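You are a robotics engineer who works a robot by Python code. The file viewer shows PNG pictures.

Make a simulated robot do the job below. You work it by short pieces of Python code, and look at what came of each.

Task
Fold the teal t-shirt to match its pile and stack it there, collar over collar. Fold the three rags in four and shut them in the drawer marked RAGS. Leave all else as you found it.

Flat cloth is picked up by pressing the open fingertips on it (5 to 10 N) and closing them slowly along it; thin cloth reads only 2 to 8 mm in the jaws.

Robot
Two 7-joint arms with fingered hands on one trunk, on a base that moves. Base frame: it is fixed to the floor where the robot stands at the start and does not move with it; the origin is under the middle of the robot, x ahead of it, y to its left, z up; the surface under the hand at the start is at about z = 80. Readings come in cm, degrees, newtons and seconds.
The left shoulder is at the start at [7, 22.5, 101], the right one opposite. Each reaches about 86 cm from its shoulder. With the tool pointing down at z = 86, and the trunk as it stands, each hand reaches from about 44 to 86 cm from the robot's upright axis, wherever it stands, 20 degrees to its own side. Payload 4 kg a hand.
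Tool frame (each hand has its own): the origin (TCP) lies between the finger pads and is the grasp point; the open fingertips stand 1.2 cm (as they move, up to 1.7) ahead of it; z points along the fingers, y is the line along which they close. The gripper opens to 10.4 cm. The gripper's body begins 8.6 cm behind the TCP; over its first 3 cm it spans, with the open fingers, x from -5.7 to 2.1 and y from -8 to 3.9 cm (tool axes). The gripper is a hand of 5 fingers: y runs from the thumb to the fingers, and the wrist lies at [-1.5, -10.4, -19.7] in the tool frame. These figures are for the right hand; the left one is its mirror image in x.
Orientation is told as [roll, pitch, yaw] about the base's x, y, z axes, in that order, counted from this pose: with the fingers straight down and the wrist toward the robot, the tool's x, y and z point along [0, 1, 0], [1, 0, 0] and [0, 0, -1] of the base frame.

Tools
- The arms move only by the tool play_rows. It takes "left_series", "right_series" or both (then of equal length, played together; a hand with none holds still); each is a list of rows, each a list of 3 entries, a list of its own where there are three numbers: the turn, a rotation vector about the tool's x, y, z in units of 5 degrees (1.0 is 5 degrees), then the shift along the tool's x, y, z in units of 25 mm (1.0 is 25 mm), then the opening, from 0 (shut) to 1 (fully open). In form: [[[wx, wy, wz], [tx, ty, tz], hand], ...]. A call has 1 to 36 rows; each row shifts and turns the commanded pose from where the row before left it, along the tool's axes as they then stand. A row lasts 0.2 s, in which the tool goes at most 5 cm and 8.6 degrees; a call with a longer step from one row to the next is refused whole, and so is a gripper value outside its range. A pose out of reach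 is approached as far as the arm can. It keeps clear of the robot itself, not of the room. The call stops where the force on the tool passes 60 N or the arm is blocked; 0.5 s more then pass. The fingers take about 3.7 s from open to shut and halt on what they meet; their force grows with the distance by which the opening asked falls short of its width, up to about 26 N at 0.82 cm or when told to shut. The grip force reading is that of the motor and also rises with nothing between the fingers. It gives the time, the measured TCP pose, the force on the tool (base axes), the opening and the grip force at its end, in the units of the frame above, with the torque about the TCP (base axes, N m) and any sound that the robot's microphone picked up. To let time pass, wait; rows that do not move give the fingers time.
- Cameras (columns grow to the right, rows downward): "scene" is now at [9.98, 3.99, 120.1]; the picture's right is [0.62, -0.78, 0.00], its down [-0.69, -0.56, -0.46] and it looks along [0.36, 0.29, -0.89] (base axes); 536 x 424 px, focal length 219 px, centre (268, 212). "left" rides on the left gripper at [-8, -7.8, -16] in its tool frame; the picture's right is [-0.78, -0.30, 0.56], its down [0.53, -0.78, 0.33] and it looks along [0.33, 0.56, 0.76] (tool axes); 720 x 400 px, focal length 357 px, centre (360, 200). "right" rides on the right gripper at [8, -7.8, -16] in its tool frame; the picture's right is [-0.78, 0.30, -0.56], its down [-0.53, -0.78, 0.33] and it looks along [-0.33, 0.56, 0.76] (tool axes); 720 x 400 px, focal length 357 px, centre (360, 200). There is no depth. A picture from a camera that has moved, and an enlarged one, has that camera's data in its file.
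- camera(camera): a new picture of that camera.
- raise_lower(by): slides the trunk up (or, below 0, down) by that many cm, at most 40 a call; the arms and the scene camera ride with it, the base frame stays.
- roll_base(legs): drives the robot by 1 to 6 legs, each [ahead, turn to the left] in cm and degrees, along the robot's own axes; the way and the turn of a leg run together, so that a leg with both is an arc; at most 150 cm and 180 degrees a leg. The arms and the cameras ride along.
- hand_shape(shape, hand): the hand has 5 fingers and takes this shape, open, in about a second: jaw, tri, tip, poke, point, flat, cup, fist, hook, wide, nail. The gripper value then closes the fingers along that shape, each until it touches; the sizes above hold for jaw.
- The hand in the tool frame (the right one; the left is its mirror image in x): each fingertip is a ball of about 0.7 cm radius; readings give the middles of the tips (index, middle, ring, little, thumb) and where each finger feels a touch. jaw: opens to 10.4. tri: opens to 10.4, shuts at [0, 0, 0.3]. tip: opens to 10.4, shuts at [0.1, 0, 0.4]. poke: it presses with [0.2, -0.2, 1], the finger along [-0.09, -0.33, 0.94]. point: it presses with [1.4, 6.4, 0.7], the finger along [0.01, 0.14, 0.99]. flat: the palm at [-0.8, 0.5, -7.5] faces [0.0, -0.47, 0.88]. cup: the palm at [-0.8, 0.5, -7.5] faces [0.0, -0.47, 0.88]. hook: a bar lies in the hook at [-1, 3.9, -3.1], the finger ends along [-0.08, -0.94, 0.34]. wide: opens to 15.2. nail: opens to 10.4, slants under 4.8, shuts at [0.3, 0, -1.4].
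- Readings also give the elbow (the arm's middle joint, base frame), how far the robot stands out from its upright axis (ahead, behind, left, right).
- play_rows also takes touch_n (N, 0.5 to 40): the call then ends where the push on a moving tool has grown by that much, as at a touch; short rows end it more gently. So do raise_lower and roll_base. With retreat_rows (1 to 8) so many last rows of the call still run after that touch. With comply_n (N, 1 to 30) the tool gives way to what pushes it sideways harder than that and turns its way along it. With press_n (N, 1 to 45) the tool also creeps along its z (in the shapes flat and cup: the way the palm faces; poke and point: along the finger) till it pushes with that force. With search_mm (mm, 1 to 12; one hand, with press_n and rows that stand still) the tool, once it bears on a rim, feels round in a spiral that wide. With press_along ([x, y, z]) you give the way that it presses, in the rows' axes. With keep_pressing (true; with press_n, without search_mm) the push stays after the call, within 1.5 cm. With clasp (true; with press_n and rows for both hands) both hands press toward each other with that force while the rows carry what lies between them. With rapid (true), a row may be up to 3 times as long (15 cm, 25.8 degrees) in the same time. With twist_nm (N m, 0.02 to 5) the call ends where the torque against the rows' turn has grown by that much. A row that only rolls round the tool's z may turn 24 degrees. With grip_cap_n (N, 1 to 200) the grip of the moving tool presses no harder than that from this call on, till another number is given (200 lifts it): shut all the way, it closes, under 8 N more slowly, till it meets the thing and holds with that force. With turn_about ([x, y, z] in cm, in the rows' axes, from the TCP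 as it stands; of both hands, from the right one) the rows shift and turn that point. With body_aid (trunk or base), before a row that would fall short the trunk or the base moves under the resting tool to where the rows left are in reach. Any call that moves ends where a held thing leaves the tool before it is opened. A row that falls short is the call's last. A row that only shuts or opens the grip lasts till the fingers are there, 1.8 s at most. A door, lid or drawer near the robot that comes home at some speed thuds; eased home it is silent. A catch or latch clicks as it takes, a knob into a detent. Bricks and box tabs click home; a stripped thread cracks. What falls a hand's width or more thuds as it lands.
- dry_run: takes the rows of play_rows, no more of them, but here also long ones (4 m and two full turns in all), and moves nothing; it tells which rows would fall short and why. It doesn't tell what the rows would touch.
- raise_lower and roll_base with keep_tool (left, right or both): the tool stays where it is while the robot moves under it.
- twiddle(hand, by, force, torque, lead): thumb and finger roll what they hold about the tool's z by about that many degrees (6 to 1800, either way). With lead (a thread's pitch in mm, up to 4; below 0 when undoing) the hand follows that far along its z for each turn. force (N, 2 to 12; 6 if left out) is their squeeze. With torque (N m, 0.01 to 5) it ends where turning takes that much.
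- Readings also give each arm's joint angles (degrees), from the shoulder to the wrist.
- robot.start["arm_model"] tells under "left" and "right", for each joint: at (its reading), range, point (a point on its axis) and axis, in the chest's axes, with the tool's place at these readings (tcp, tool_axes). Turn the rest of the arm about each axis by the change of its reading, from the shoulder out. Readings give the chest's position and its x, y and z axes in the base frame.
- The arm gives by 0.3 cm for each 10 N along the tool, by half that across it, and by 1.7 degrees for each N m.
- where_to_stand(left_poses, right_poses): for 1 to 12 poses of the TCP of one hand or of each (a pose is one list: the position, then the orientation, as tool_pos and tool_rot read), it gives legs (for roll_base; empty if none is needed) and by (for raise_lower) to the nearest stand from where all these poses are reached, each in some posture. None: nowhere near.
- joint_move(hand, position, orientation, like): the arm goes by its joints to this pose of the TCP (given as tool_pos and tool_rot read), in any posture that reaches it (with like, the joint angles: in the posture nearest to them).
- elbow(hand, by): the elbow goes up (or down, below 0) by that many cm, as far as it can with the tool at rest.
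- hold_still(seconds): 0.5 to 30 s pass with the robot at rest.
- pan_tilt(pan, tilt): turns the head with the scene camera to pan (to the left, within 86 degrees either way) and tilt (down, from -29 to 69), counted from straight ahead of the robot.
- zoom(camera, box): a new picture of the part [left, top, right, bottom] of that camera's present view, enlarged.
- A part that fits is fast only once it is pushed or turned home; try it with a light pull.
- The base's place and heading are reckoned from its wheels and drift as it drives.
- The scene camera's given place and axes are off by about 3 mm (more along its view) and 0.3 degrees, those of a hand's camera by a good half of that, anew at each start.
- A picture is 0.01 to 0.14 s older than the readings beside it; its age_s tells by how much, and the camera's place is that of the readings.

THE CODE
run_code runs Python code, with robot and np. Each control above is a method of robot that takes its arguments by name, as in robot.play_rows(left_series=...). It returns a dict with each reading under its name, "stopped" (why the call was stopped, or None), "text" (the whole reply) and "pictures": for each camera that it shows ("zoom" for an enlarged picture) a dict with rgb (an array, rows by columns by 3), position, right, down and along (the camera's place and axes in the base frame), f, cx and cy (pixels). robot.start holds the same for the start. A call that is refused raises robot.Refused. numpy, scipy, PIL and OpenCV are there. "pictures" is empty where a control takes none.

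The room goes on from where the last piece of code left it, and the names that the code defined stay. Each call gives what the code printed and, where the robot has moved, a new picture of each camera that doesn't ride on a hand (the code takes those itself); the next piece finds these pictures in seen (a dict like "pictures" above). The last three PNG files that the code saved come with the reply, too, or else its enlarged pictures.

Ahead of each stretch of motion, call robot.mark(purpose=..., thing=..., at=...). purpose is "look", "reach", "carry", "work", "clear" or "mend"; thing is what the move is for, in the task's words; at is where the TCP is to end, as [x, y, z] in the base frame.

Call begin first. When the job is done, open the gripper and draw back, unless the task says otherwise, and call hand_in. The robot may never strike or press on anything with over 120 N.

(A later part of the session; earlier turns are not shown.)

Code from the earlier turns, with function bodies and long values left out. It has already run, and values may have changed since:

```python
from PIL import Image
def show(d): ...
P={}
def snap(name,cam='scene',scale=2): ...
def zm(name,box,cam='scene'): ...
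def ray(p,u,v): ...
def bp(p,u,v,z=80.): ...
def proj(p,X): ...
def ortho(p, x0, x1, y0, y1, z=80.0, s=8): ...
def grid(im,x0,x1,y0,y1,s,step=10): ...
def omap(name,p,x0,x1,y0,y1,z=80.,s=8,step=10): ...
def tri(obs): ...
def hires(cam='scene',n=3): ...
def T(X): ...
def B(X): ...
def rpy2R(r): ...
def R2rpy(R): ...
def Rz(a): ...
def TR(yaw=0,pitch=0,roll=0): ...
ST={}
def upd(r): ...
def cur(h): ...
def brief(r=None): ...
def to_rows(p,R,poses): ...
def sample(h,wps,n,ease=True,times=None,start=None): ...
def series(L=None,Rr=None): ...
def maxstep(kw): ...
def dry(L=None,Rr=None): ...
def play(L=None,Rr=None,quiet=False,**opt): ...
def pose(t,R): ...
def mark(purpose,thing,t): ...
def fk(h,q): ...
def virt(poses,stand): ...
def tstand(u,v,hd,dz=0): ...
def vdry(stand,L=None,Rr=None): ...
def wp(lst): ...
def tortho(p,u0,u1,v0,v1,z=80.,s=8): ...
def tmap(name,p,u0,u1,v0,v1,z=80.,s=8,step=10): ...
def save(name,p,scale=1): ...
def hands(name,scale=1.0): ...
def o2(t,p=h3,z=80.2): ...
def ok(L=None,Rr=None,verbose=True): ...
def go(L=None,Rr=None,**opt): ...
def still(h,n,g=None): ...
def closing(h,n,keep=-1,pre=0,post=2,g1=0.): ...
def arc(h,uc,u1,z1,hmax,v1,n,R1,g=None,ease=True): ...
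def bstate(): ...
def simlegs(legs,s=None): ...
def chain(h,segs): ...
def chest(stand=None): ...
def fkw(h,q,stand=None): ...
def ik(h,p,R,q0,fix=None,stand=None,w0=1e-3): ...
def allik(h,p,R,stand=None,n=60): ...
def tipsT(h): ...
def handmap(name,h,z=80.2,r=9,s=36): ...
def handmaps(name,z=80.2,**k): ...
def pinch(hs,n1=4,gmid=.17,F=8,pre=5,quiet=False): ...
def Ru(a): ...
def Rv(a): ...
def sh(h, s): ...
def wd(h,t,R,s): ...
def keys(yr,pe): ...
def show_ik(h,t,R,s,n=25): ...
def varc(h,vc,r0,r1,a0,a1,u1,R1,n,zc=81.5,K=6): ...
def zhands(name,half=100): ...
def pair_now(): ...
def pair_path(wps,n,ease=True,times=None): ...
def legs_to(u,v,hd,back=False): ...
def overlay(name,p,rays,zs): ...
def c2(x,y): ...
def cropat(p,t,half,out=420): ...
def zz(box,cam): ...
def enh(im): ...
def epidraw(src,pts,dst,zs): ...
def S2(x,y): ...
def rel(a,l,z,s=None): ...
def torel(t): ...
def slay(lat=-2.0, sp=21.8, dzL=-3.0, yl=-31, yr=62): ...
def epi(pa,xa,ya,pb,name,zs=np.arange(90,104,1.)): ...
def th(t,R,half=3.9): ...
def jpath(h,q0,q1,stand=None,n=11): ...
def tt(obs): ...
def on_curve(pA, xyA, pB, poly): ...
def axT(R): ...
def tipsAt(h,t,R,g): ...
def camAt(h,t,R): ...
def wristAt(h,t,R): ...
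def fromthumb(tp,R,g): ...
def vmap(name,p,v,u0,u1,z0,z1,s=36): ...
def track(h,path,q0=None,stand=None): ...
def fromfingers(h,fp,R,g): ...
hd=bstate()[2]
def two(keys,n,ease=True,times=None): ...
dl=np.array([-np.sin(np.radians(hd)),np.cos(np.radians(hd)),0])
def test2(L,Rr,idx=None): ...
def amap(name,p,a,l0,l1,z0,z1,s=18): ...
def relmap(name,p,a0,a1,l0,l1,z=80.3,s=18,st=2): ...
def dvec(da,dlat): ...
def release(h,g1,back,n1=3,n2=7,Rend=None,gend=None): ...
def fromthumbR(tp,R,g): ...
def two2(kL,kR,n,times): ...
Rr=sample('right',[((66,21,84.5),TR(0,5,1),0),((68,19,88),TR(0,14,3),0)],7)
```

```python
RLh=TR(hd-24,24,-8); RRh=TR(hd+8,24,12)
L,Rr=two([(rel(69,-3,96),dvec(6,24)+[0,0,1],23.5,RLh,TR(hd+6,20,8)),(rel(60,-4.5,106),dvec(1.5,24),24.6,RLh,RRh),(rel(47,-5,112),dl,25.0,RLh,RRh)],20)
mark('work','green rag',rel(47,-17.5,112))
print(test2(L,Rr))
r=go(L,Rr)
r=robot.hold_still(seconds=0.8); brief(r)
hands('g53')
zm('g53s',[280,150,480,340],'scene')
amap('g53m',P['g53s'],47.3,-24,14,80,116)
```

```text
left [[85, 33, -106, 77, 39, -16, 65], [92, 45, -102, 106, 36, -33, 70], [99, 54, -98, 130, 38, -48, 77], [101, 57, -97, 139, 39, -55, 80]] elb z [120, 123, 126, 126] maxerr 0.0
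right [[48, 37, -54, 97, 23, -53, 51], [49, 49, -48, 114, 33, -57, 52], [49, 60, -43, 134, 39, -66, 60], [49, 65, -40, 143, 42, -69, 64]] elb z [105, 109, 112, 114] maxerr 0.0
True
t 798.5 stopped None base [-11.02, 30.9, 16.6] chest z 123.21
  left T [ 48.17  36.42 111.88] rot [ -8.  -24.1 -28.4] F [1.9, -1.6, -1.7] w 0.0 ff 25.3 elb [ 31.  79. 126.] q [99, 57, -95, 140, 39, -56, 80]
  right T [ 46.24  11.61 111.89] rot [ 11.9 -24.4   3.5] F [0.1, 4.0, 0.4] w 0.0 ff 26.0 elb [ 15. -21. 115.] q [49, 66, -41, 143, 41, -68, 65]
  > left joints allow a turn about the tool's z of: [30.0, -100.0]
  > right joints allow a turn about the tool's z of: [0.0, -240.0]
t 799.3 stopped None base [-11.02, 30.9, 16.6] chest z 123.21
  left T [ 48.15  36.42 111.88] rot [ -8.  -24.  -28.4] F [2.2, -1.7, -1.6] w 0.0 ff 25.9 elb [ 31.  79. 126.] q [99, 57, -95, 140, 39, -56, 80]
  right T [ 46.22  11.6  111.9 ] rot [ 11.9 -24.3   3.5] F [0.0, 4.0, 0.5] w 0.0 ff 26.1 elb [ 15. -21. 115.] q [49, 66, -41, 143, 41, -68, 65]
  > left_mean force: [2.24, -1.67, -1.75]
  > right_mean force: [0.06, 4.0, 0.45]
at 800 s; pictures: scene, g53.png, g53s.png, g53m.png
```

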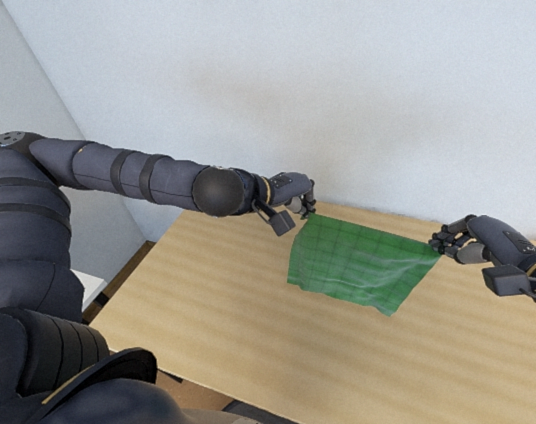

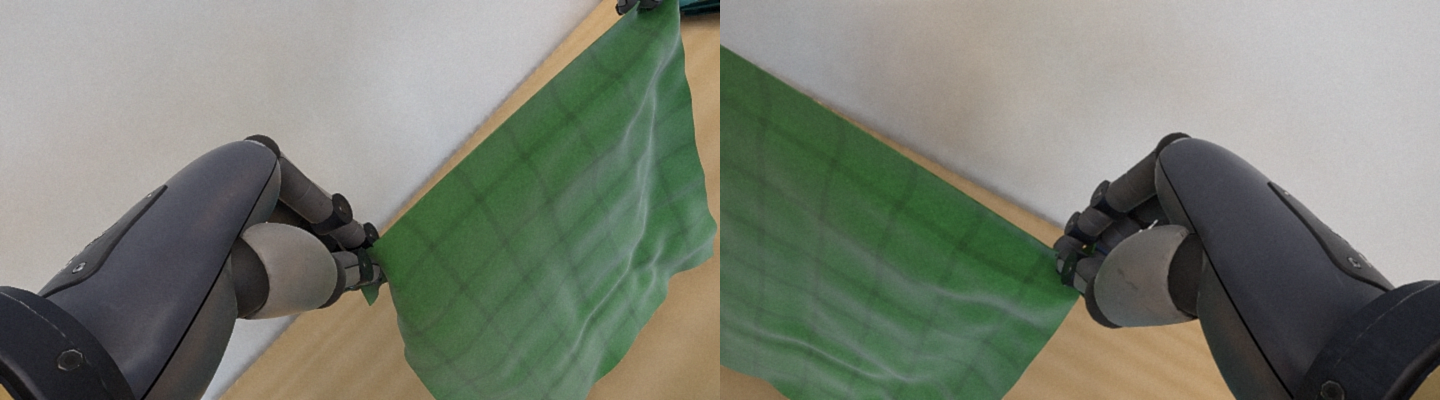

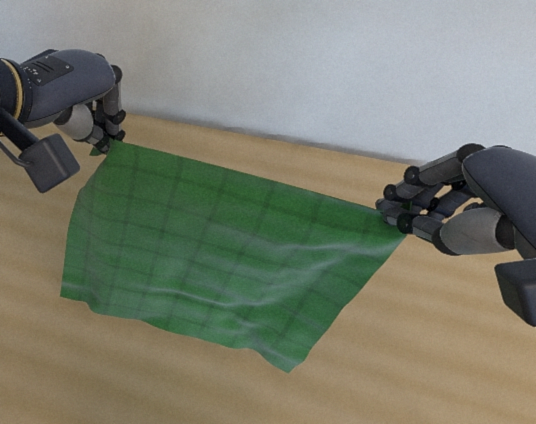

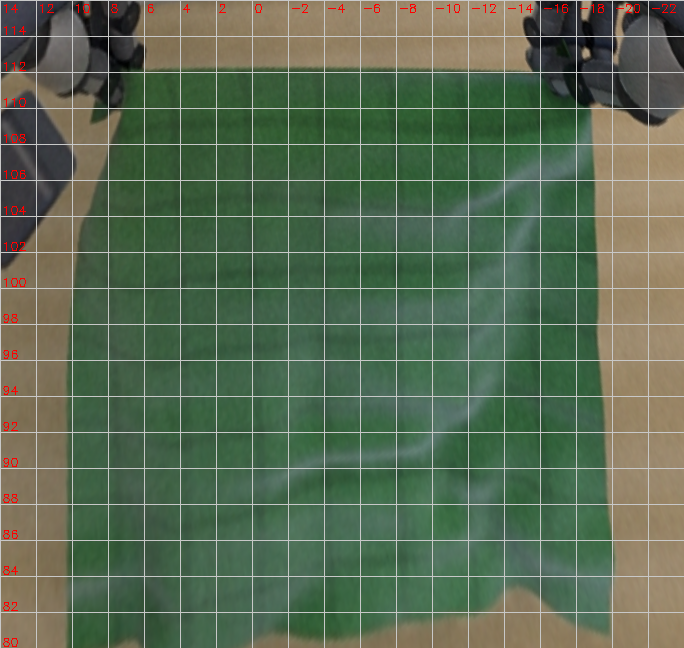

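```python
RL2=TR(hd-20,24,-8); RR2=TR(hd+6,24,10); RL3=TR(hd-18,28,-8); RR3=TR(hd+6,28,10)
L,Rr=two([(rel(49.5,-5,108),dl,24.7,RL2,RR2),(rel(55,-5,104.3),dl,24.7,RL2,RR2),(rel(67,-5,94.5),dl,24.7,RL3,RR3),(rel(76,-5,89.5),dl,24.7,RL3,RR3)],24,times=[1.3,2.6,5.6,7.8])
mark('work','green rag',rel(76,-17.3,89.5))
print(test2(L,Rr))
r=go(L,Rr)
zm('g54s',[290,180,430,330],'scene')
relmap('g54m',P['g54s'],44,80,-26,14)
```

```text
left [[91, 52, -98, 131, 27, -54, 84], [80, 44, -99, 107, 14, -39, 86], [72, 32, -97, 77, 7, -23, 88], [72, 24, -98, 60, 9, -14, 87]] elb z [123, 118, 114, 113] maxerr 0.0
right [[45, 59, -47, 135, 29, -66, 64], [43, 48, -52, 111, 19, -49, 58], [47, 35, -56, 81, 18, -31, 52], [52, 29, -60, 65, 22, -23, 48]] elb z [111, 106, 105, 105] maxerr 0.0
True
t 805.5 stopped None base [-11.02, 30.9, 16.6] chest z 123.23
  left T [77.39 33.99 89.59] rot [ -8.  -28.  -22.8] F [-0.2, -2.6, 0.3] w 0.0 ff 26.3 elb [ 40.  63. 113.] q [72, 24, -98, 60, 10, -13, 86]
  right T [75.31  9.47 89.4 ] rot [ 10.1 -27.7   1.5] F [0.6, 2.7, 1.6] w 0.0 ff 26.0 elb [ 29.  -7. 106.] q [52, 29, -60, 65, 24, -23, 47]
  > left joints allow a turn about the tool's z of: [50.0, -110.0]
  > right joints allow a turn about the tool's z of: [110.0, -10.0]
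at 805 s; pictures: scene, g54s.png, g54m.png
```

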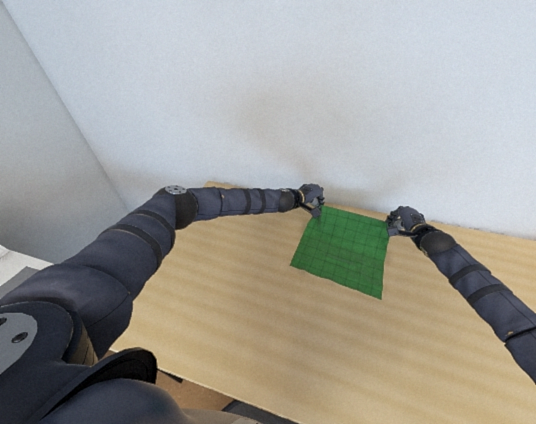

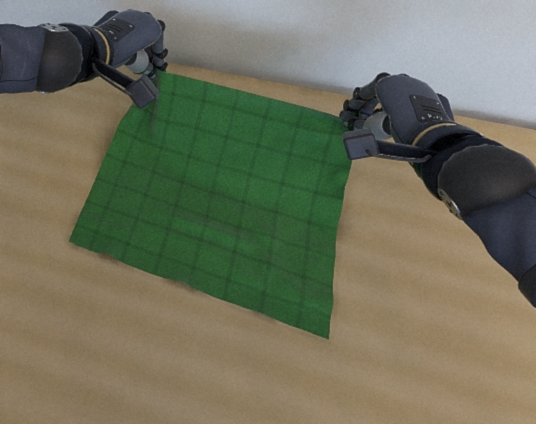

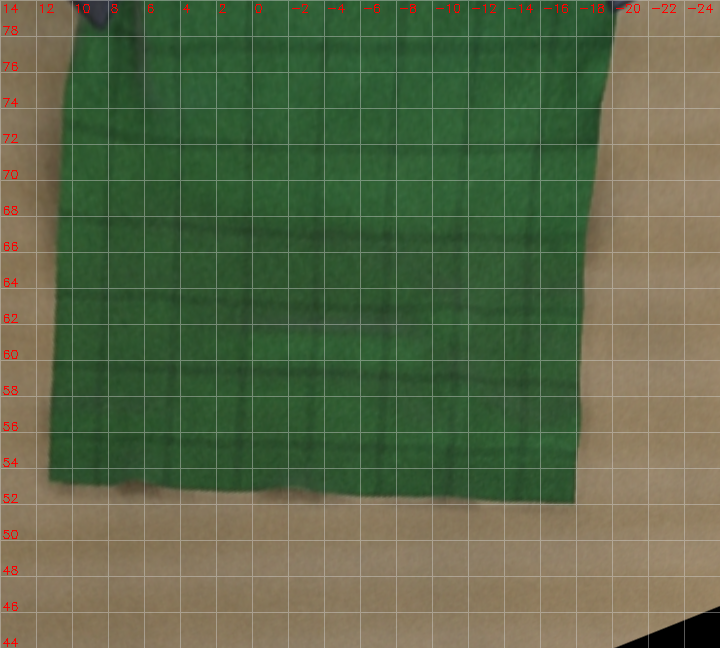

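```python
d2=dvec(1.1,24.7)
RL4=TR(hd-16,45,-5); RR4=TR(hd+12,45,5)
L,Rr=two([(rel(73,-4.9,92),dl,24.7,RL3,RR3),(rel(67,-4.8,92.8),d2,24.7,TR(hd-17,34,-7),TR(hd+8,34,7)),(rel(61,-4.7,90.3),d2,24.7,TR(hd-16,40,-6),TR(hd+10,40,6)),(rel(57,-4.6,86),d2,24.7,RL4,RR4),(rel(54.6,-4.55,82.7),d2,24.7,RL4,RR4)],23,times=[1,2.5,4.1,5.6,6.8])
mark('work','green rag',rel(54,-16.9,82.7))
print(test2(L,Rr))
r=go(L,Rr)
hands('g55')
zm('g55s',[280,200,420,330],'scene')
relmap('g55m',P['g55s'],46,72,-24,16)
```

```text
left [[71, 32, -94, 78, 5, -24, 88], [55, 41, -84, 99, -22, -38, 97], [39, 41, -83, 100, -51, -44, 112], [35, 40, -84, 98, -57, -46, 116]] elb z [113, 108, 102, 101] maxerr 0.01
right [[46, 35, -55, 83, 16, -31, 52], [24, 40, -43, 103, -9, -31, 62], [0, 30, -26, 103, -35, -14, 67], [-6, 25, -21, 101, -41, -9, 66]] elb z [104, 99, 94, 93] maxerr 0.01
True
t 811.1 stopped None base [-11.02, 30.9, 16.6] chest z 123.24
  left T [56.5  36.08 82.65] rot [ -5.  -44.9 -20.6] F [0.6, -1.4, -0.3] w 0.0 ff 26.0 elb [ 27.  73. 102.] q [35, 40, -84, 98, -57, -46, 116]
  right T [53.44 11.56 82.69] rot [  5.1 -45.1   7.5] F [1.0, 2.3, 0.1] w 0.0 ff 26.3 elb [ 4. -4. 93.] q [-6, 26, -22, 101, -42, -8, 68]
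  > left joints allow a turn about the tool's z of: [120.0, -160.0]
  > right joints allow a turn about the tool's z of: [50.0, -280.0]
at 811 s; pictures: scene, g55.png, g55s.png, g55m.png
```

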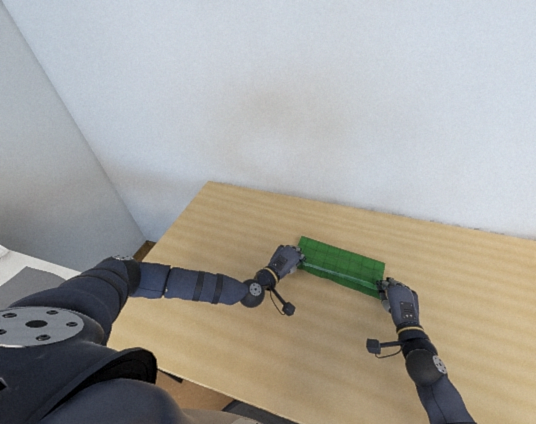

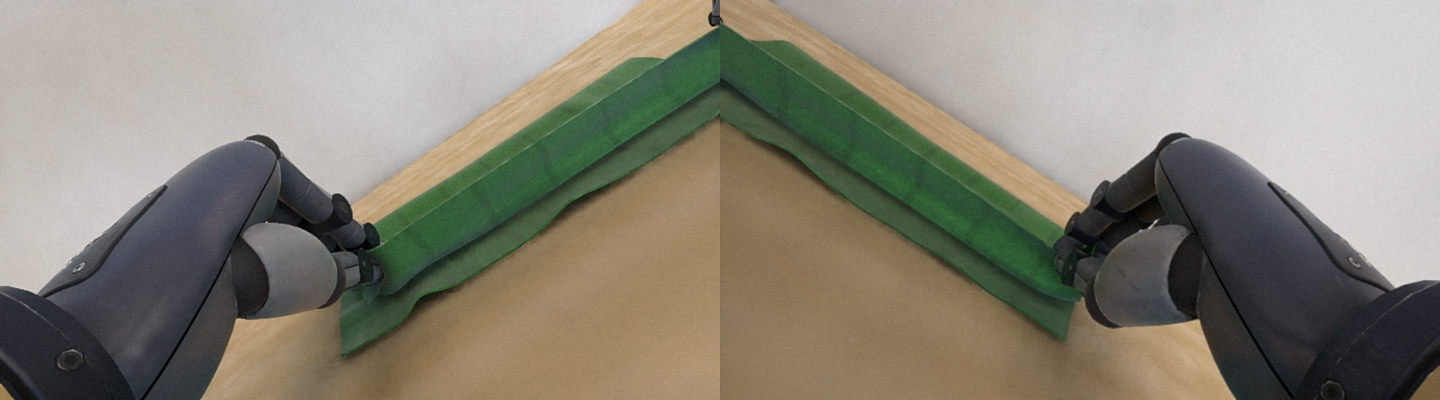

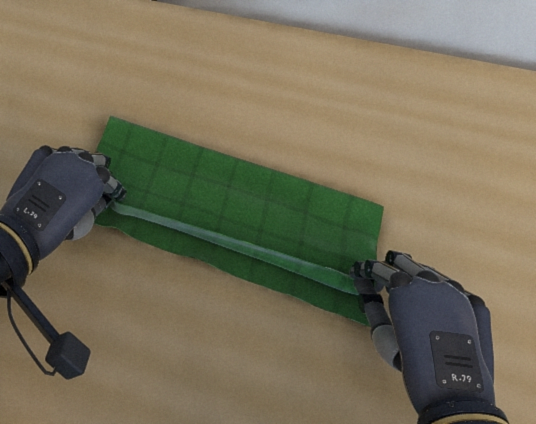

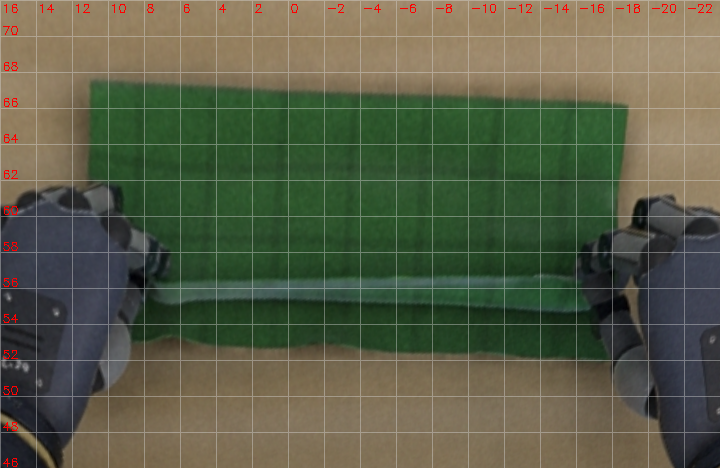

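```python
L,Rr=two([(rel(53.1,-4.55,82.35),d2,24.7,RL4,RR4)],4)
r=go(L,Rr,quiet=True)
mark('clear','green rag',rel(48,-19,88))
L=release('left',.2,[dvec(-2.2,1.0)+[0,0,.8],dvec(-1.5,4)+[0,0,4.5]],4,8)
Rr=release('right',.2,[dvec(-2.2,-.8)+[0,0,.8],dvec(-1,-1)+[0,0,4.5]],4,8)
print(test2(L,Rr))
r=go(L,Rr)
hands('g56')
zm('g56s',[280,200,420,330],'scene')
relmap('g56m',P['g56s'],46,72,-24,16)
```

```text
left [[34, 41, -84, 100, -57, -47, 114], [33, 45, -84, 106, -57, -49, 113], [33, 50, -84, 112, -56, -49, 113], [34, 54, -83, 116, -54, -48, 112]] elb z [101, 102, 104, 106] maxerr 0.0
right [[-7, 26, -21, 103, -42, -9, 67], [-12, 28, -19, 108, -42, -9, 68], [-13, 32, -20, 113, -39, -13, 68], [-12, 36, -21, 117, -36, -17, 68]] elb z [93, 93, 95, 96] maxerr 0.0
True
t 815.4 stopped None base [-11.02, 30.9, 16.6] chest z 123.24
  left T [52.21 41.39 88.15] rot [ -5.  -44.9 -20.7] F [-0.3, -1.5, -2.7] w 2.03 ff 0.1 elb [ 24.  79. 106.] q [34, 54, -83, 116, -54, -48, 112]
  right T [49.11 10.3  88.11] rot [  5.1 -45.1   7.5] F [1.4, 0.7, 0.7] w 2.09 ff 0.1 elb [ 1. -9. 97.] q [-12, 37, -22, 117, -37, -17, 70]
  > left joints allow a turn about the tool's z of: [110.0, -150.0]
  > right joints allow a turn about the tool's z of: [70.0, -280.0]
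at 815 s; pictures: scene, g56.png, g56s.png, g56m.png
```

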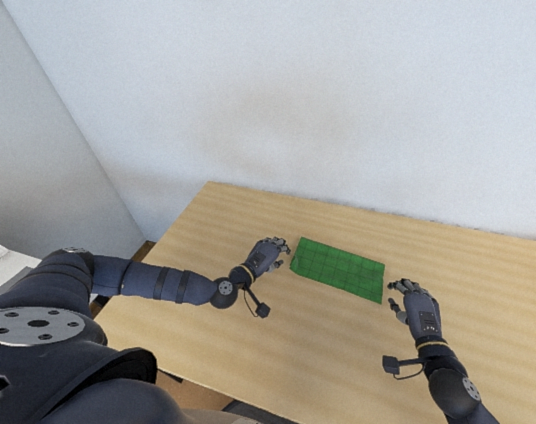

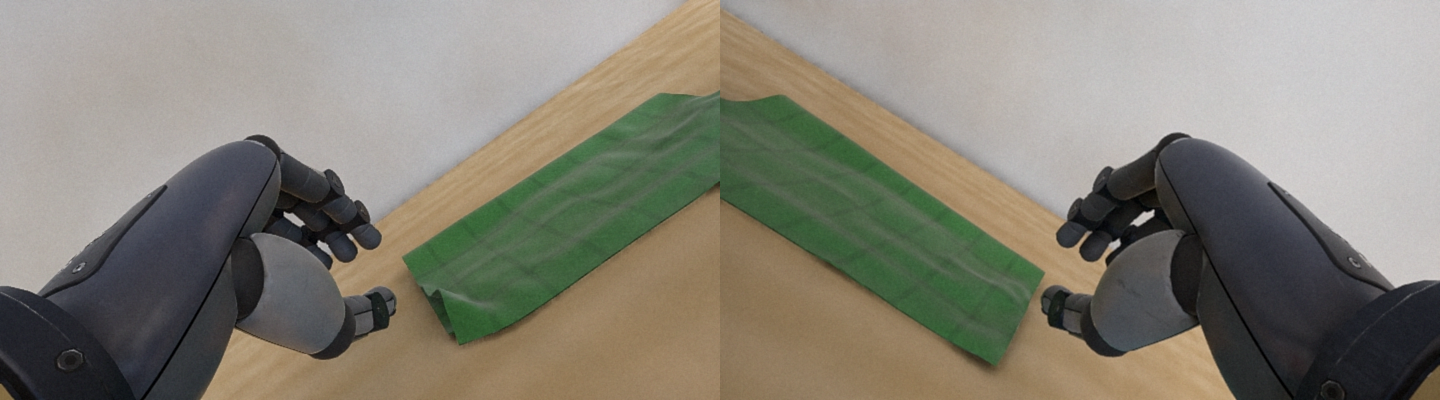

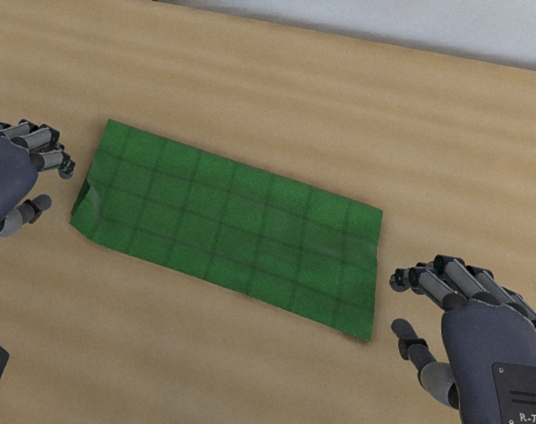

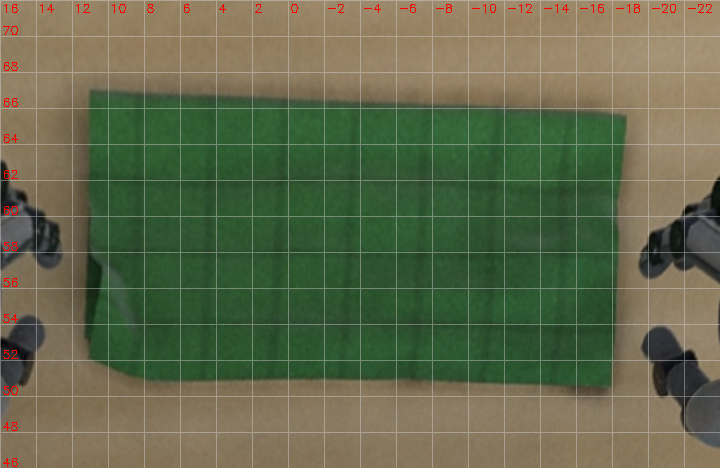

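```python
import inspect
p=robot.camera(camera='scene')['pictures']['scene']; P['s0']=p
Image.fromarray(p['rgb']).resize((1072,848),Image.LANCZOS).save('s0.png')
hands('h0')
c=proj(p,B(rel(59,-3,80)))
print(c)
pz=robot.zoom(camera='scene',box=[int(c[0]-75),int(c[1]-55),int(c[0]+75),int(c[1]+55)])['pictures']['zoom']; P['z0']=pz
relmap('r0',pz,44,74,-26,18,z=80.5,s=22)
```

```text
[334.62 265.59]
at 815 s; pictures: s0.png, h0.png, r0.png
```

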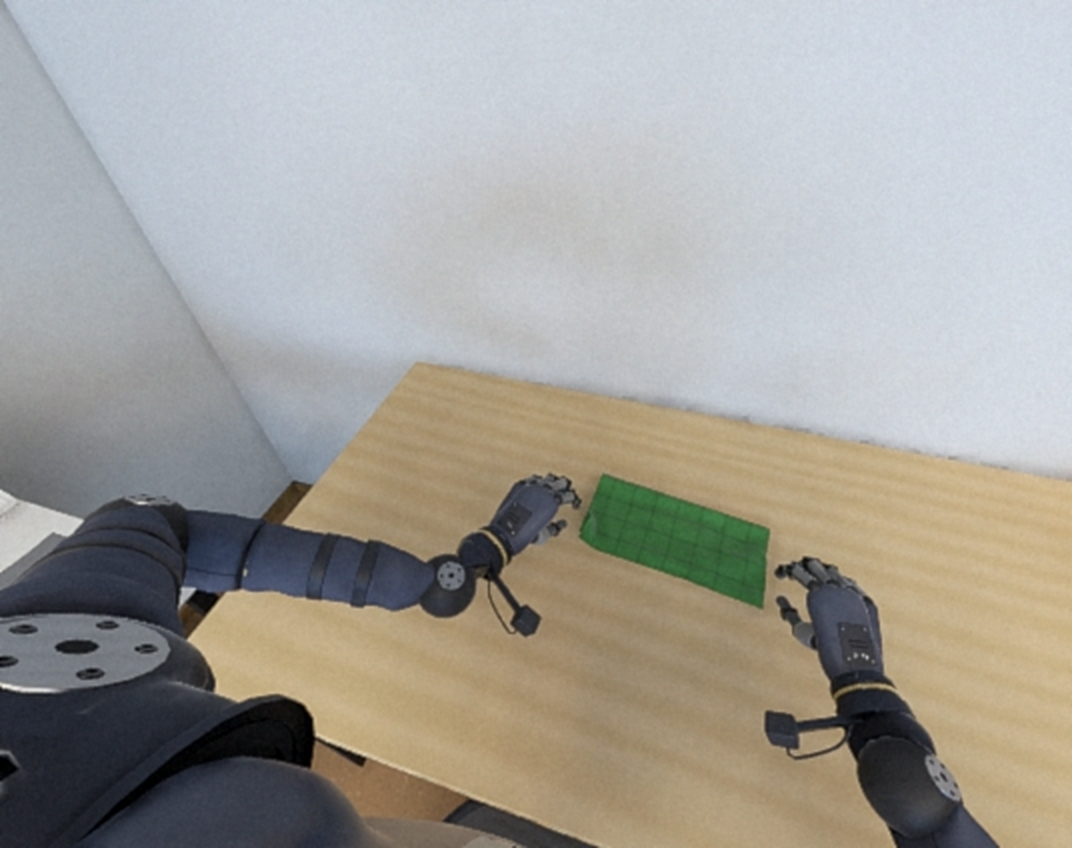

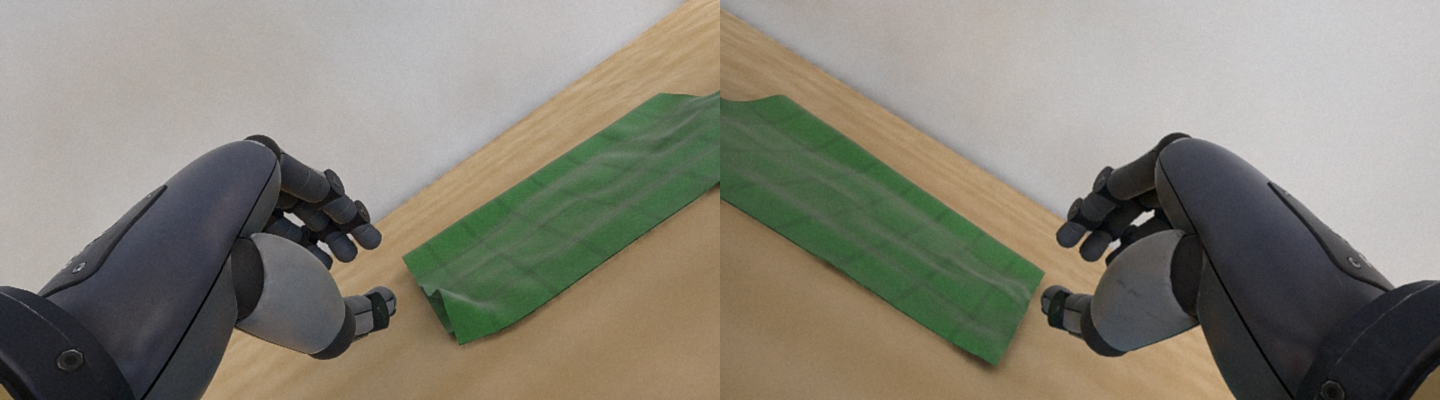

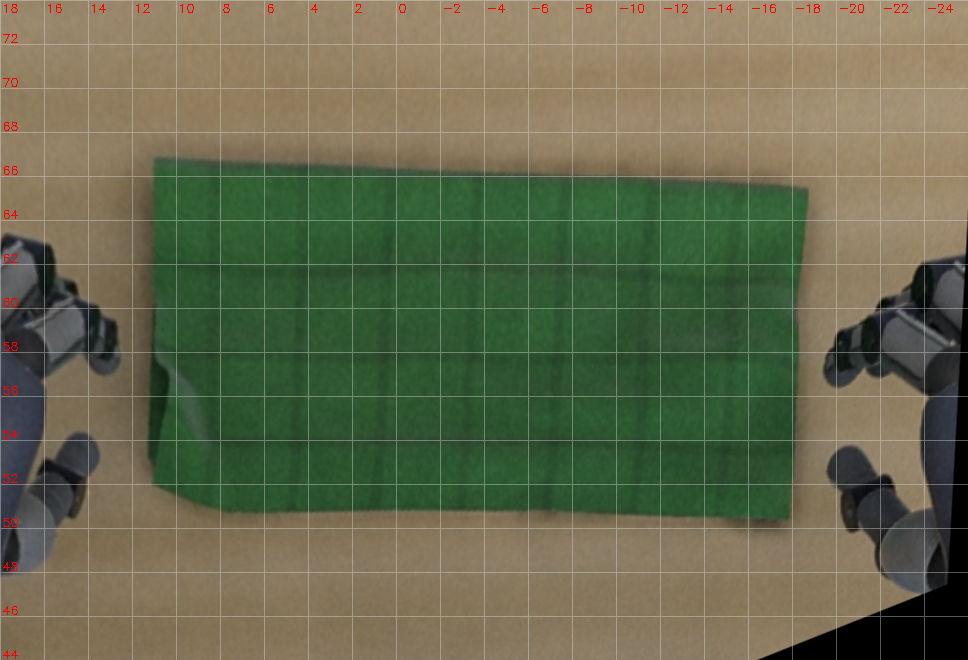

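```python
import linecache
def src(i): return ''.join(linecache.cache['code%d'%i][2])
idx=[i for i in range(317) if 'code%d'%i in linecache.cache and 'press_n' in src(i)]
print(idx)
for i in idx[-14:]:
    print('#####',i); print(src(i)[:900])
```

```text
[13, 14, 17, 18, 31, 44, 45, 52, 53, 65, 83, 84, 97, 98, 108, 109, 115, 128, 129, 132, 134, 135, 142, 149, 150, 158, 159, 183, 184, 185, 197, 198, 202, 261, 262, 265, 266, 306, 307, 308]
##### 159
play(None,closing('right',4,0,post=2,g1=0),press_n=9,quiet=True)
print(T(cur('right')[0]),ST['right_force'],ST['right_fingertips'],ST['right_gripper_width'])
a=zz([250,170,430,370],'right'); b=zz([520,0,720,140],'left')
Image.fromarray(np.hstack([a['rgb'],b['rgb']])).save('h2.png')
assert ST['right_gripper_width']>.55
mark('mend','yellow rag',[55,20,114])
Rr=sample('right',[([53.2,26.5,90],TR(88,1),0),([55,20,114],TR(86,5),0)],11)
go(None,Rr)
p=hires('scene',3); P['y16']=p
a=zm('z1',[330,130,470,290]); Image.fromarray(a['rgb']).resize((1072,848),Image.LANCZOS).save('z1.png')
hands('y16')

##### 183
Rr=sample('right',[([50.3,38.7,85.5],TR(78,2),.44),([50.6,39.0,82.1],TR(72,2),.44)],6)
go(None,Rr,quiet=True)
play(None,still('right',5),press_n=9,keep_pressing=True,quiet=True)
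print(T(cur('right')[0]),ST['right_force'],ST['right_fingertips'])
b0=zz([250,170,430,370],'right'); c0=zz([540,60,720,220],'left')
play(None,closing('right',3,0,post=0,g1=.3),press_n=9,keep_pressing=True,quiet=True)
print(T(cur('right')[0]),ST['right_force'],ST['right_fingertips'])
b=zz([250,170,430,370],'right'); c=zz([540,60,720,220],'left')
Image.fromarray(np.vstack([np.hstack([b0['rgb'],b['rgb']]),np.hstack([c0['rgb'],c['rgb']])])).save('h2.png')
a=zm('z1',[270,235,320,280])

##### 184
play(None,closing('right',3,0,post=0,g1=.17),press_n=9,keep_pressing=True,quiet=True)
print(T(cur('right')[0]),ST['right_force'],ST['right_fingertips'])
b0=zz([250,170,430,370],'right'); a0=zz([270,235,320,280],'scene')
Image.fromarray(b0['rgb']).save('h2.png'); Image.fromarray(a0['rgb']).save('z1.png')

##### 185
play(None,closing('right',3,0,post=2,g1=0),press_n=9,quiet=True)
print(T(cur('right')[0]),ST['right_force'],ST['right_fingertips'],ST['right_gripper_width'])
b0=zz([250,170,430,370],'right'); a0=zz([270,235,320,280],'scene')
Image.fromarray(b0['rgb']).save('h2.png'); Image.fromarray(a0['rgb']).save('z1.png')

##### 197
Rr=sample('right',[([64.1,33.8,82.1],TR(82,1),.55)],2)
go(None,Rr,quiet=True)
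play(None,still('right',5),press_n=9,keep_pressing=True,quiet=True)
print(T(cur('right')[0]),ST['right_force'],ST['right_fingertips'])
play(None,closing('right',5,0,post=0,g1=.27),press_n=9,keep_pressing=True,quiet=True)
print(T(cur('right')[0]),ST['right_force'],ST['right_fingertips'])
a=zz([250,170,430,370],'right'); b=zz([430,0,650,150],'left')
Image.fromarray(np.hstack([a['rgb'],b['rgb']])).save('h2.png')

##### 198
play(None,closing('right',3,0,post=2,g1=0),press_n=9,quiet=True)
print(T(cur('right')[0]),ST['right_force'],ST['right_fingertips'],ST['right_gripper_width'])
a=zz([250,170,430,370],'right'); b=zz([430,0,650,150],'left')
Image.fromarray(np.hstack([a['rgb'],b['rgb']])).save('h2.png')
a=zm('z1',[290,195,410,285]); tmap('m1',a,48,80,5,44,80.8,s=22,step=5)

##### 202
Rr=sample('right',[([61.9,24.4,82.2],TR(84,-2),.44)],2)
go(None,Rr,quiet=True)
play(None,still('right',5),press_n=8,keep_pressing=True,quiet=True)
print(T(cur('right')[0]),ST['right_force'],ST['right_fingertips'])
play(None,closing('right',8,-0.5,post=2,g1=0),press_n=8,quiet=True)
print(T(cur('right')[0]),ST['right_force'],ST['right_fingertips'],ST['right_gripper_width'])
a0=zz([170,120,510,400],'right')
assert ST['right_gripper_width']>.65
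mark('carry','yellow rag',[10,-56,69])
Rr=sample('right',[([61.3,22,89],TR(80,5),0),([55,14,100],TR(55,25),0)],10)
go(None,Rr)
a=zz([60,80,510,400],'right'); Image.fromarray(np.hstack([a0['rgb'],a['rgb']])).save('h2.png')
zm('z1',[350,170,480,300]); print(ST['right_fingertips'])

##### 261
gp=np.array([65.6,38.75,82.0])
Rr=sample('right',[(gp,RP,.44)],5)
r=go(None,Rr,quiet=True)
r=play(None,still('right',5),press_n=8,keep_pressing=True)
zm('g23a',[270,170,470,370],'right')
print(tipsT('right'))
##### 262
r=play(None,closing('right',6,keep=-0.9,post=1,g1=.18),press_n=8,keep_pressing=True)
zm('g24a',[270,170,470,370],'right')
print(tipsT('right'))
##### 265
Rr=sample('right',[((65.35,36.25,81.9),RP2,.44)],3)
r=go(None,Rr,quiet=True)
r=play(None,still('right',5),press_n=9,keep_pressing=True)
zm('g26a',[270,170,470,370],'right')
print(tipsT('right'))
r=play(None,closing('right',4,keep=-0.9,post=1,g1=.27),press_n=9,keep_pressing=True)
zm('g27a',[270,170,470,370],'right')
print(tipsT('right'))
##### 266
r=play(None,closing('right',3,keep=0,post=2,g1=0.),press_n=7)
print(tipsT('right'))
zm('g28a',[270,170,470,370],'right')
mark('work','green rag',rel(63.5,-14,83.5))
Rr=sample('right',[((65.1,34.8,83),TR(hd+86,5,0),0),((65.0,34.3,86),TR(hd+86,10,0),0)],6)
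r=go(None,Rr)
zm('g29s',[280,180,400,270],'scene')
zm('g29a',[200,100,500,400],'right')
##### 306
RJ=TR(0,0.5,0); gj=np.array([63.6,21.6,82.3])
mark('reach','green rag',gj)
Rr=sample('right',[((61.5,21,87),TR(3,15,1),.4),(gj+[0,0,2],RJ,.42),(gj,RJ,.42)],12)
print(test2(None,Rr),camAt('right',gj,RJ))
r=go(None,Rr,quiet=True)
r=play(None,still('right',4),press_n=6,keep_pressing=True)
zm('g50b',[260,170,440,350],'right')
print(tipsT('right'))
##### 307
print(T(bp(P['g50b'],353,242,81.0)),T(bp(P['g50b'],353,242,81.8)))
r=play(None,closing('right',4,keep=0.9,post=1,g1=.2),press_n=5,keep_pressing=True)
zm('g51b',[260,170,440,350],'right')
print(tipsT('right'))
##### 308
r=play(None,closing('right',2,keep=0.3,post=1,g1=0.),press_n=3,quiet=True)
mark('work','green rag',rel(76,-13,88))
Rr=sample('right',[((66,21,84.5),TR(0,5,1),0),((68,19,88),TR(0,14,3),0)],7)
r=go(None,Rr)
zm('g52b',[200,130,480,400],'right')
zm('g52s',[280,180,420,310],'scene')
at 815 s; pictures: none, as the robot has not moved
```

```python
RK=TR(hd+58,2.2,0); gK=fromthumb(rel(64.45,7.85,81.0),RK,.44); print('gK',gK,torel(gK),[torel(t).round(1) for t in tipsAt('right',gK,RK,.44)])
def seq(h,keys,dz,q0=None,n=6):
    """predict postures along keys [(relpos,R)] with trunk shifted by dz"""
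    q=np.array(ST[h+'_joint angles']) if q0 is None else q0
    p,R=cur(h)
    st=(p,R,0)
    for k in keys:
        t=np.array(rel(*k[0]))-[0,0,dz if len(k)<3 else 0]
        path=sample(h,[(t,k[1],0)],n,ease=False,start=st); st=path[-1]
        if len(k)==3: 
            pass
        tr=track(h,path,q0=q); q=tr[-1][0]
        pts=fkw(h,q)[2]
        print(h,np.round(k[0],1),q.round(0).astype(int).tolist(),'err',round(max(t[1] for t in tr),2),'elb',torel(T(pts[3])).round(0)+[0,0,dz],'wr',torel(T(pts[5])).round(0)+[0,0,dz])
    return q
dz=-13
k=torel(gK)
seq('right',[((55,-10,94+dz),TR(hd+30,28,2)),((k[0],k[1],86),RK),((k[0],k[1],81.8),RK),((62,6.5,91),TR(hd+65,15,0)),((63.5,-3.5,93),TR(hd+75,28,0)),((63.7,-15,82.8),TR(hd+80,42,0))],dz)
seq('left',[((54,20,95+dz),TR(hd-40,42,3)),((55,21,89),TR(hd-65,40,10)),((56,10,83),TR(hd-70,42,10)),((55,-3.5,93),TR(hd-75,15,20)),((55,-15.5,82.5),TR(hd-75,-10,25))],dz)
```

```text
gK [67.61 37.92 81.37] [66.08 10.46 81.37] [array([67.2, 13.3, 81.1]), array([68.6, 12.4, 81.1]), array([70.1, 11.6, 81.5]), array([71.2, 10.7, 83. ]), array([64.4,  7.9, 81. ])]
right [ 55 -10  81] [37, 48, -57, 116, 18, -38, 44] err 0.01 elb [ 22. -46.  92.] wr [ 40. -21.  93.]
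right [66.1 10.5 86. ] [75, 0, -68, 51, 72, -59, -13] err 0.02 elb [ 39. -21. 102.] wr [ 61.   0. 105.]
right [66.1 10.5 81.8] [71, -1, -68, 49, 72, -55, -16] err 0.0 elb [ 38. -20. 100.] wr [ 61.   0. 101.]
right [62.   6.5 91. ] [69, 16, -62, 78, 77, -55, -15] err 0.0 elb [ 37. -31. 100.] wr [ 57.  -8. 107.]
right [63.5 -3.5 93. ] [61, 26, -47, 74, 101, -60, -49] err 0.0 elb [ 34. -36.  97.] wr [ 60. -22. 106.]
right [ 63.7 -15.   82.8] [50, 27, -33, 50, 120, -76, -87] err 0.01 elb [ 31. -37.  92.] wr [ 62. -36.  90.]
left [54 20 82] [41, 70, -72, 112, -77, -11, 141] err 0.05 elb [ 16.  53. 101.] wr [38. 34. 90.]
left [55 21 89] [114, 64, -147, 114, -100, -24, 172] err 5.02 elb [ 22.  51. 115.] wr [41. 35. 97.]
left [56 10 83] [102, 42, -147, 103, -94, -39, 172] err 4.41 elb [ 32.  43. 114.] wr [45. 28. 90.]
left [55.  -3.5 93. ] [131, 11, -147, 108, -44, -13, 152] err 1.01 elb [ 33.  27. 131.] wr [ 46.  10. 109.]
left [ 55.  -15.5  82.5] [117, -19, -140, 79, 94, -20, 20] err 0.22 elb [ 35.  10. 123.] wr [ 46. -10. 103.]
at 815 s; pictures: none, as the robot has not moved
```

```python
def showall(h,rp,R,dz,n=50):
    t=np.array(rel(*rp))-[0,0,dz]
    print(h,rp)
    for q in allik(h,B(t),R,n=n):
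        pts=fkw(h,q)[2]; e=torel(T(pts[3]))+[0,0,dz]
        if 87<e[2]<116: print('   ',q.round(0).astype(int).tolist(),'elb',e.round(0))
showall('left',(56,10,83),TR(hd-70,42,10),dz)
showall('left',(55,-3.5,93),TR(hd-75,15,20),dz)
showall('left',(55,-15.5,82.5),TR(hd-75,-10,25),dz)
print(ST['left_joint angles'])
```

```text
left (56, 10, 83)
    [29, 45, -40, 98, 116, -32, -73] elb [20. 45. 90.]
    [45, 54, -64, 98, -34, 21, 87] elb [23. 48. 96.]
    [51, 55, -73, 98, 159, -19, -104] elb [24. 48. 98.]
    [52, 55, -74, 98, -20, 19, 75] elb [24. 48. 98.]
    [57, 56, -81, 98, -8, 18, 65] elb [24. 48. 99.]
    [70, 56, -98, 98, -159, -19, -138] elb [ 26.  48. 103.]
    [76, 55, -106, 98, -147, -21, -149] elb [ 27.  48. 105.]
    [83, 53, -116, 98, 46, 23, 22] elb [ 28.  48. 107.]
    [88, 52, -124, 98, -125, -27, -164] elb [ 29.  47. 108.]
    [97, 46, -138, 98, -112, -34, -172] elb [ 31.  45. 112.]
    [100, 44, -142, 98, 72, 37, 6] elb [ 32.  44. 113.]
    [99, -23, 142, 98, -43, -107, -156] elb [ 38.  10. 114.]
left (55, -3.5, 93)
    [43, 9, -31, 108, -136, 81, 153] elb [31. 26. 87.]
    [49, 17, -40, 108, 50, -73, -20] elb [32. 30. 90.]
    [59, 26, -54, 108, 56, -62, -11] elb [34. 35. 96.]
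    [79, 33, -79, 108, 62, -45, 2] elb [ 35.  39. 105.]
    [89, 34, -91, 108, -117, 38, -172] elb [ 36.  39. 110.]
    [97, 33, -101, 108, 63, -31, 14] elb [ 36.  39. 113.]
left (55, -15.5, 82.5)
    [40, -20, -38, 79, 8, -87, -38] elb [28. 10. 88.]
    [45, -15, -46, 79, -164, 85, 149] elb [30. 12. 89.]
    [59, -5, -64, 79, 34, -78, -15] elb [35. 17. 94.]
    [60, -5, -66, 79, -145, 77, 166] elb [36. 18. 95.]
    [75, -1, -85, 79, 50, -66, -1] elb [ 39.  20. 102.]
    [88, -2, -102, 79, -118, 54, -172] elb [ 40.  19. 109.]
    [95, -4, -110, 79, 68, -47, 12] elb [ 40.  18. 113.]
[34.1, 54.3, -83.0, 116.0, -54.0, -48.1, 112.1]
at 815 s; pictures: none, as the robot has not moved
```

```python
def longdry(KL,KR,dz=0,n=4,show=True):
    def mk(h,K):
        if K is None: return None
        return chain(h,[([(np.array(rel(*k[0]))-[0,0,dz],k[1],k[2])],n) for k in K])
    L=mk('left',KL); Rr=mk('right',KR)
    r=robot.dry_run(**series(L,Rr))
    if show: print(r['text'])
    return r
k=torel(gK)
KR=[((55,-10,94+dz),TR(hd+30,28,2),.3),((k[0],k[1],86),RK,.44),((k[0],k[1],81.8),RK,.44),((62,6.5,91),TR(hd+65,15,0),0),((62,6.5,91),TR(hd+65,15,0),0),((63.5,-3.5,93),TR(hd+75,28,0),0),((63.7,-15,82.8),TR(hd+80,42,0),0)]
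KL=[((54,20,95+dz),TR(hd-40,42,3),.3),((55,22,89),TR(hd-65,40,8),.35),((55,22,89),TR(hd-65,40,8),.35),((55,22,89),TR(hd-65,40,8),.35),((55.5,10,83),TR(hd-75,42,8),.35),((54.5,-3.5,93),TR(hd-75,15,15),0),((54.7,-15.5,82.5),TR(hd-78,-10,20),0)]
r=longdry(KL,KR,dz,5)
```

```text
left hand would fall short: row 7, 8, 9, 10, 25 (row 7: joint 7 at its end (1 is at the shoulder); short by 1.3 cm and 4.0 degrees; another posture of the arm reaches the last pose; with body_aid the robot looks for a place from which the rows are in reach)
left fingertips at the last pose, as now bent (base frame): [[46.3, 30.0, 94.7], [47.8, 30.6, 95.3], [49.0, 31.1, 96.2], [50.2, 31.2, 97.8], [45.1, 33.3, 95.6]]
right fingertips at the last pose, as now bent (base frame): [[53.5, 36.2, 96.7], [55.2, 36.5, 96.8], [56.9, 36.4, 97.1], [58.5, 35.9, 98.1], [54.4, 33.6, 94.4]]
at 815 s; pictures: scene
```

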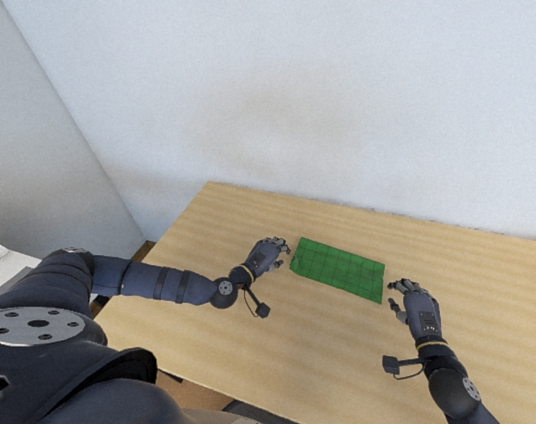

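```python
KL=[((52,16,96+dz),TR(hd-25,18,0),.3),((55,24,91),TR(hd-62,15,5),.35),((55,24,91),TR(hd-62,15,5),.35),((55.5,16,85),TR(hd-75,32,8),.35),((55.5,10,83),TR(hd-78,36,8),.35),((54.5,-3.5,93),TR(hd-75,15,15),0),((54.7,-15.5,82.5),TR(hd-78,-10,20),0)]
r=longdry(KL,KR,dz,5)
q=seq('left',[k[:2] for k in KL],dz)
```

```text
every row is in reach
left fingertips at the last pose, as now bent (base frame): [[46.3, 30.0, 94.7], [47.8, 30.6, 95.2], [49.0, 31.1, 96.2], [50.2, 31.2, 97.8], [45.0, 33.3, 95.6]]
right fingertips at the last pose, as now bent (base frame): [[53.5, 36.2, 96.7], [55.2, 36.5, 96.8], [56.9, 36.4, 97.1], [58.5, 35.9, 98.1], [54.4, 33.6, 94.4]]
left [52 16 83] [73, 63, -94, 125, 22, -43, 66] err 0.01 elb [ 23.  51. 105.] wr [38. 24. 99.]
left [55 24 91] [87, 70, -91, 102, 118, -40, -45] err 0.04 elb [ 21.  52. 110.] wr [ 48.  37. 107.]
left [55 24 91] [87, 70, -91, 102, 118, -40, -45] err 0.0 elb [ 21.  52. 110.] wr [ 48.  37. 107.]
left [55.5 16.  85. ] [62, 61, -77, 95, 143, -34, -84] err 0.01 elb [ 23.  50. 102.] wr [49. 34. 96.]
left [55.5 10.  83. ] [57, 53, -75, 93, 145, -31, -89] err 0.0 elb [26. 47. 99.] wr [50. 29. 93.]
left [54.5 -3.5 93. ] [126, 18, -139, 106, 142, 3, -38] err 0.03 elb [ 34.  31. 128.] wr [ 47.  10. 109.]
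left [ 54.7 -15.5  82.5] [120, -22, -147, 77, 136, -13, -15] err 0.05 elb [ 34.   9. 124.] wr [ 48. -10. 103.]
at 815 s; pictures: scene
```

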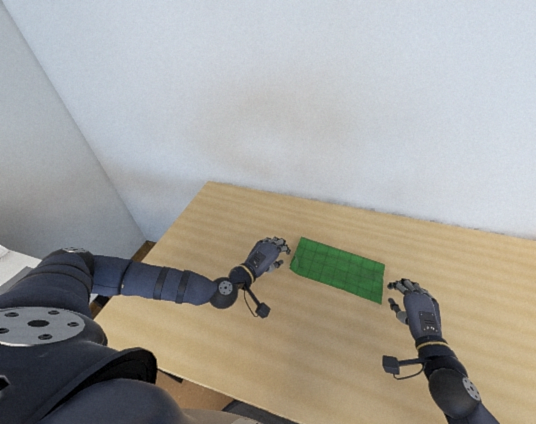

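```python
L=sample('left',[(rel(52,16,96),TR(hd-25,18,0),.3),(rel(55,24,104),TR(hd-62,15,5),.35)],17)
Rr=sample('right',[(rel(55,-10,94),TR(hd+30,28,2),.3),(np.array([gK[0],gK[1],99.5]),RK,.44)],17)
print(test2(L,Rr))
mark('reach','green rag',gK)
r=go(L,Rr,quiet=True)
r=robot.raise_lower(by=-13); brief(r)
hands('k1')
handmap('k1m','right',80.6,r=10,s=32)
print(tipsT('right'))
```

```text
left [[54, 61, -88, 125, -13, -44, 87], [79, 66, -97, 123, 33, -35, 54], [91, 70, -101, 112, 95, -28, -14], [88, 70, -92, 102, 118, -40, -45]] elb z [112, 119, 123, 122] maxerr 0.03
right [[22, 50, -48, 119, 0, -33, 54], [52, 39, -65, 107, 36, -44, 31], [69, 18, -70, 80, 62, -53, 7], [76, 0, -68, 51, 74, -59, -13]] elb z [102, 107, 112, 115] maxerr 0.01
True
t 821.6 stopped None base [-11.02, 30.9, 16.6] chest z 110.27
  left T [57.43 52.36 91.12] rot [  5.2 -15.6 -66.1] F [-1.2, -0.1, 0.1] w 3.47 ff 0.0 elb [ 25.  84. 111.] q [95, 70, -101, 103, 121, -37, -47]
  right T [67.7  37.96 86.55] rot [-0.2 -2.1 53.1] F [0.6, 0.7, 0.8] w 4.48 ff 0.0 elb [ 38.   9. 104.] q [78, 0, -73, 51, 78, -56, -12]
[[68.95 40.66 86.28]
 [70.4  39.77 86.31]
 [71.8  38.72 86.66]
 [73.03 37.9  87.86]
 [65.82 35.61 86.17]]
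at 822 s; pictures: scene, k1.png, k1m.png
```

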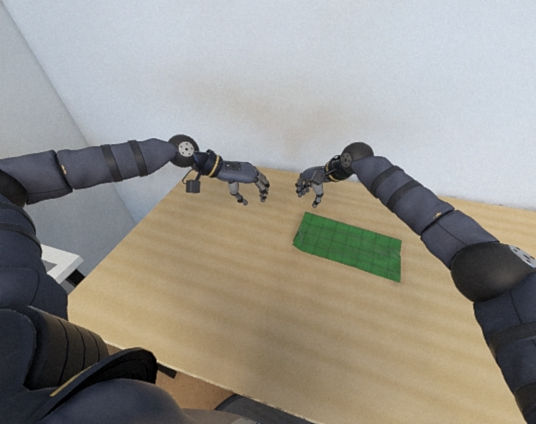

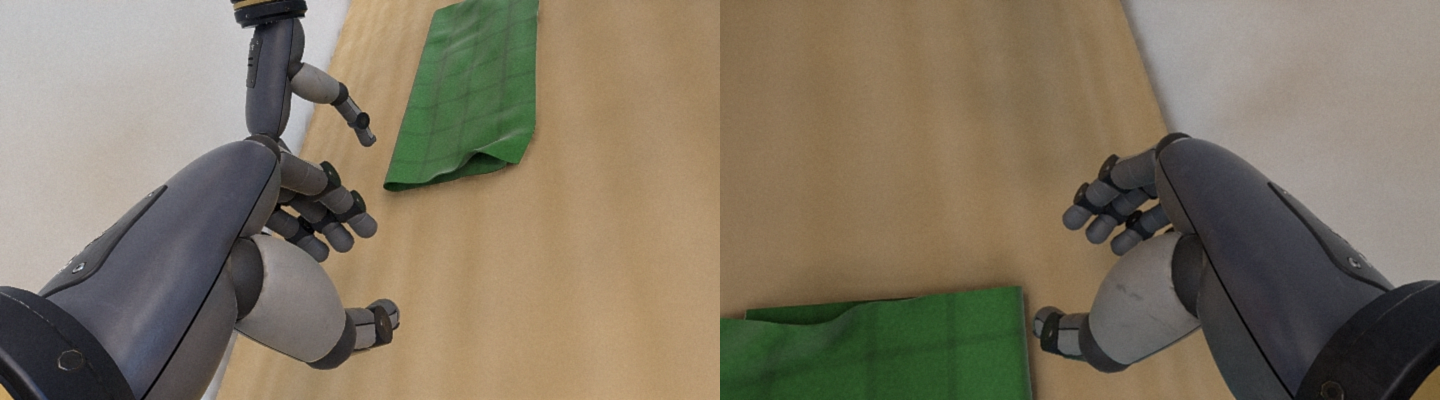

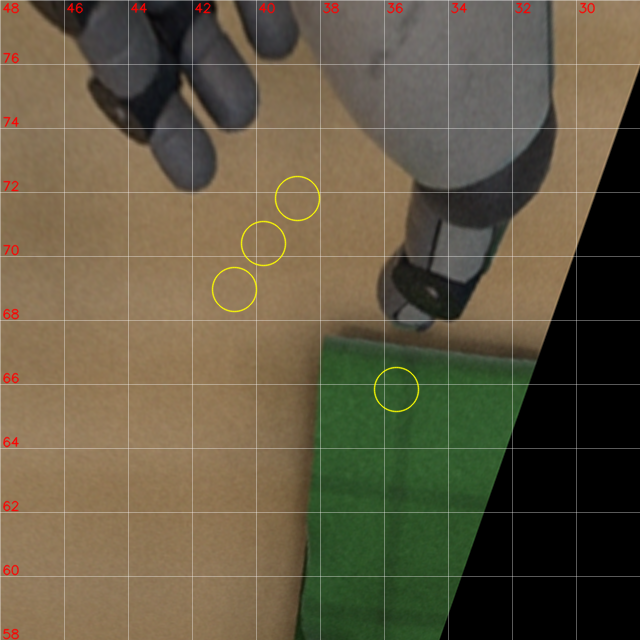

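```python
a=zm('k1a',[370,110,560,215],'left'); 
print('K',tt([(P['k1L'],384,186),(P['k1R'],302,287)]))
c=proj(seen['scene'],B(rel(59,-3,80)))
pz=zm('k1s',[int(c[0]-70),int(c[1]-50),int(c[0]+70),int(c[1]+50)])
a=tmap('tmp',pz,46,72,4,44,80.5,20,2); b=tmap('tmp',P['k1L'],46,72,4,44,80.5,20,2)
Image.fromarray(np.hstack([a,b])).save('k1m.png')
Image.fromarray(P['k1a']['rgb']).save('k1a.png')
```

```text
K (array([67.33, 37.83, 81.33]), [array([ 1.7, -0.6]), array([ 2.6, -2. ])])
at 822 s; pictures: tmp.png, k1m.png, k1a.png
```

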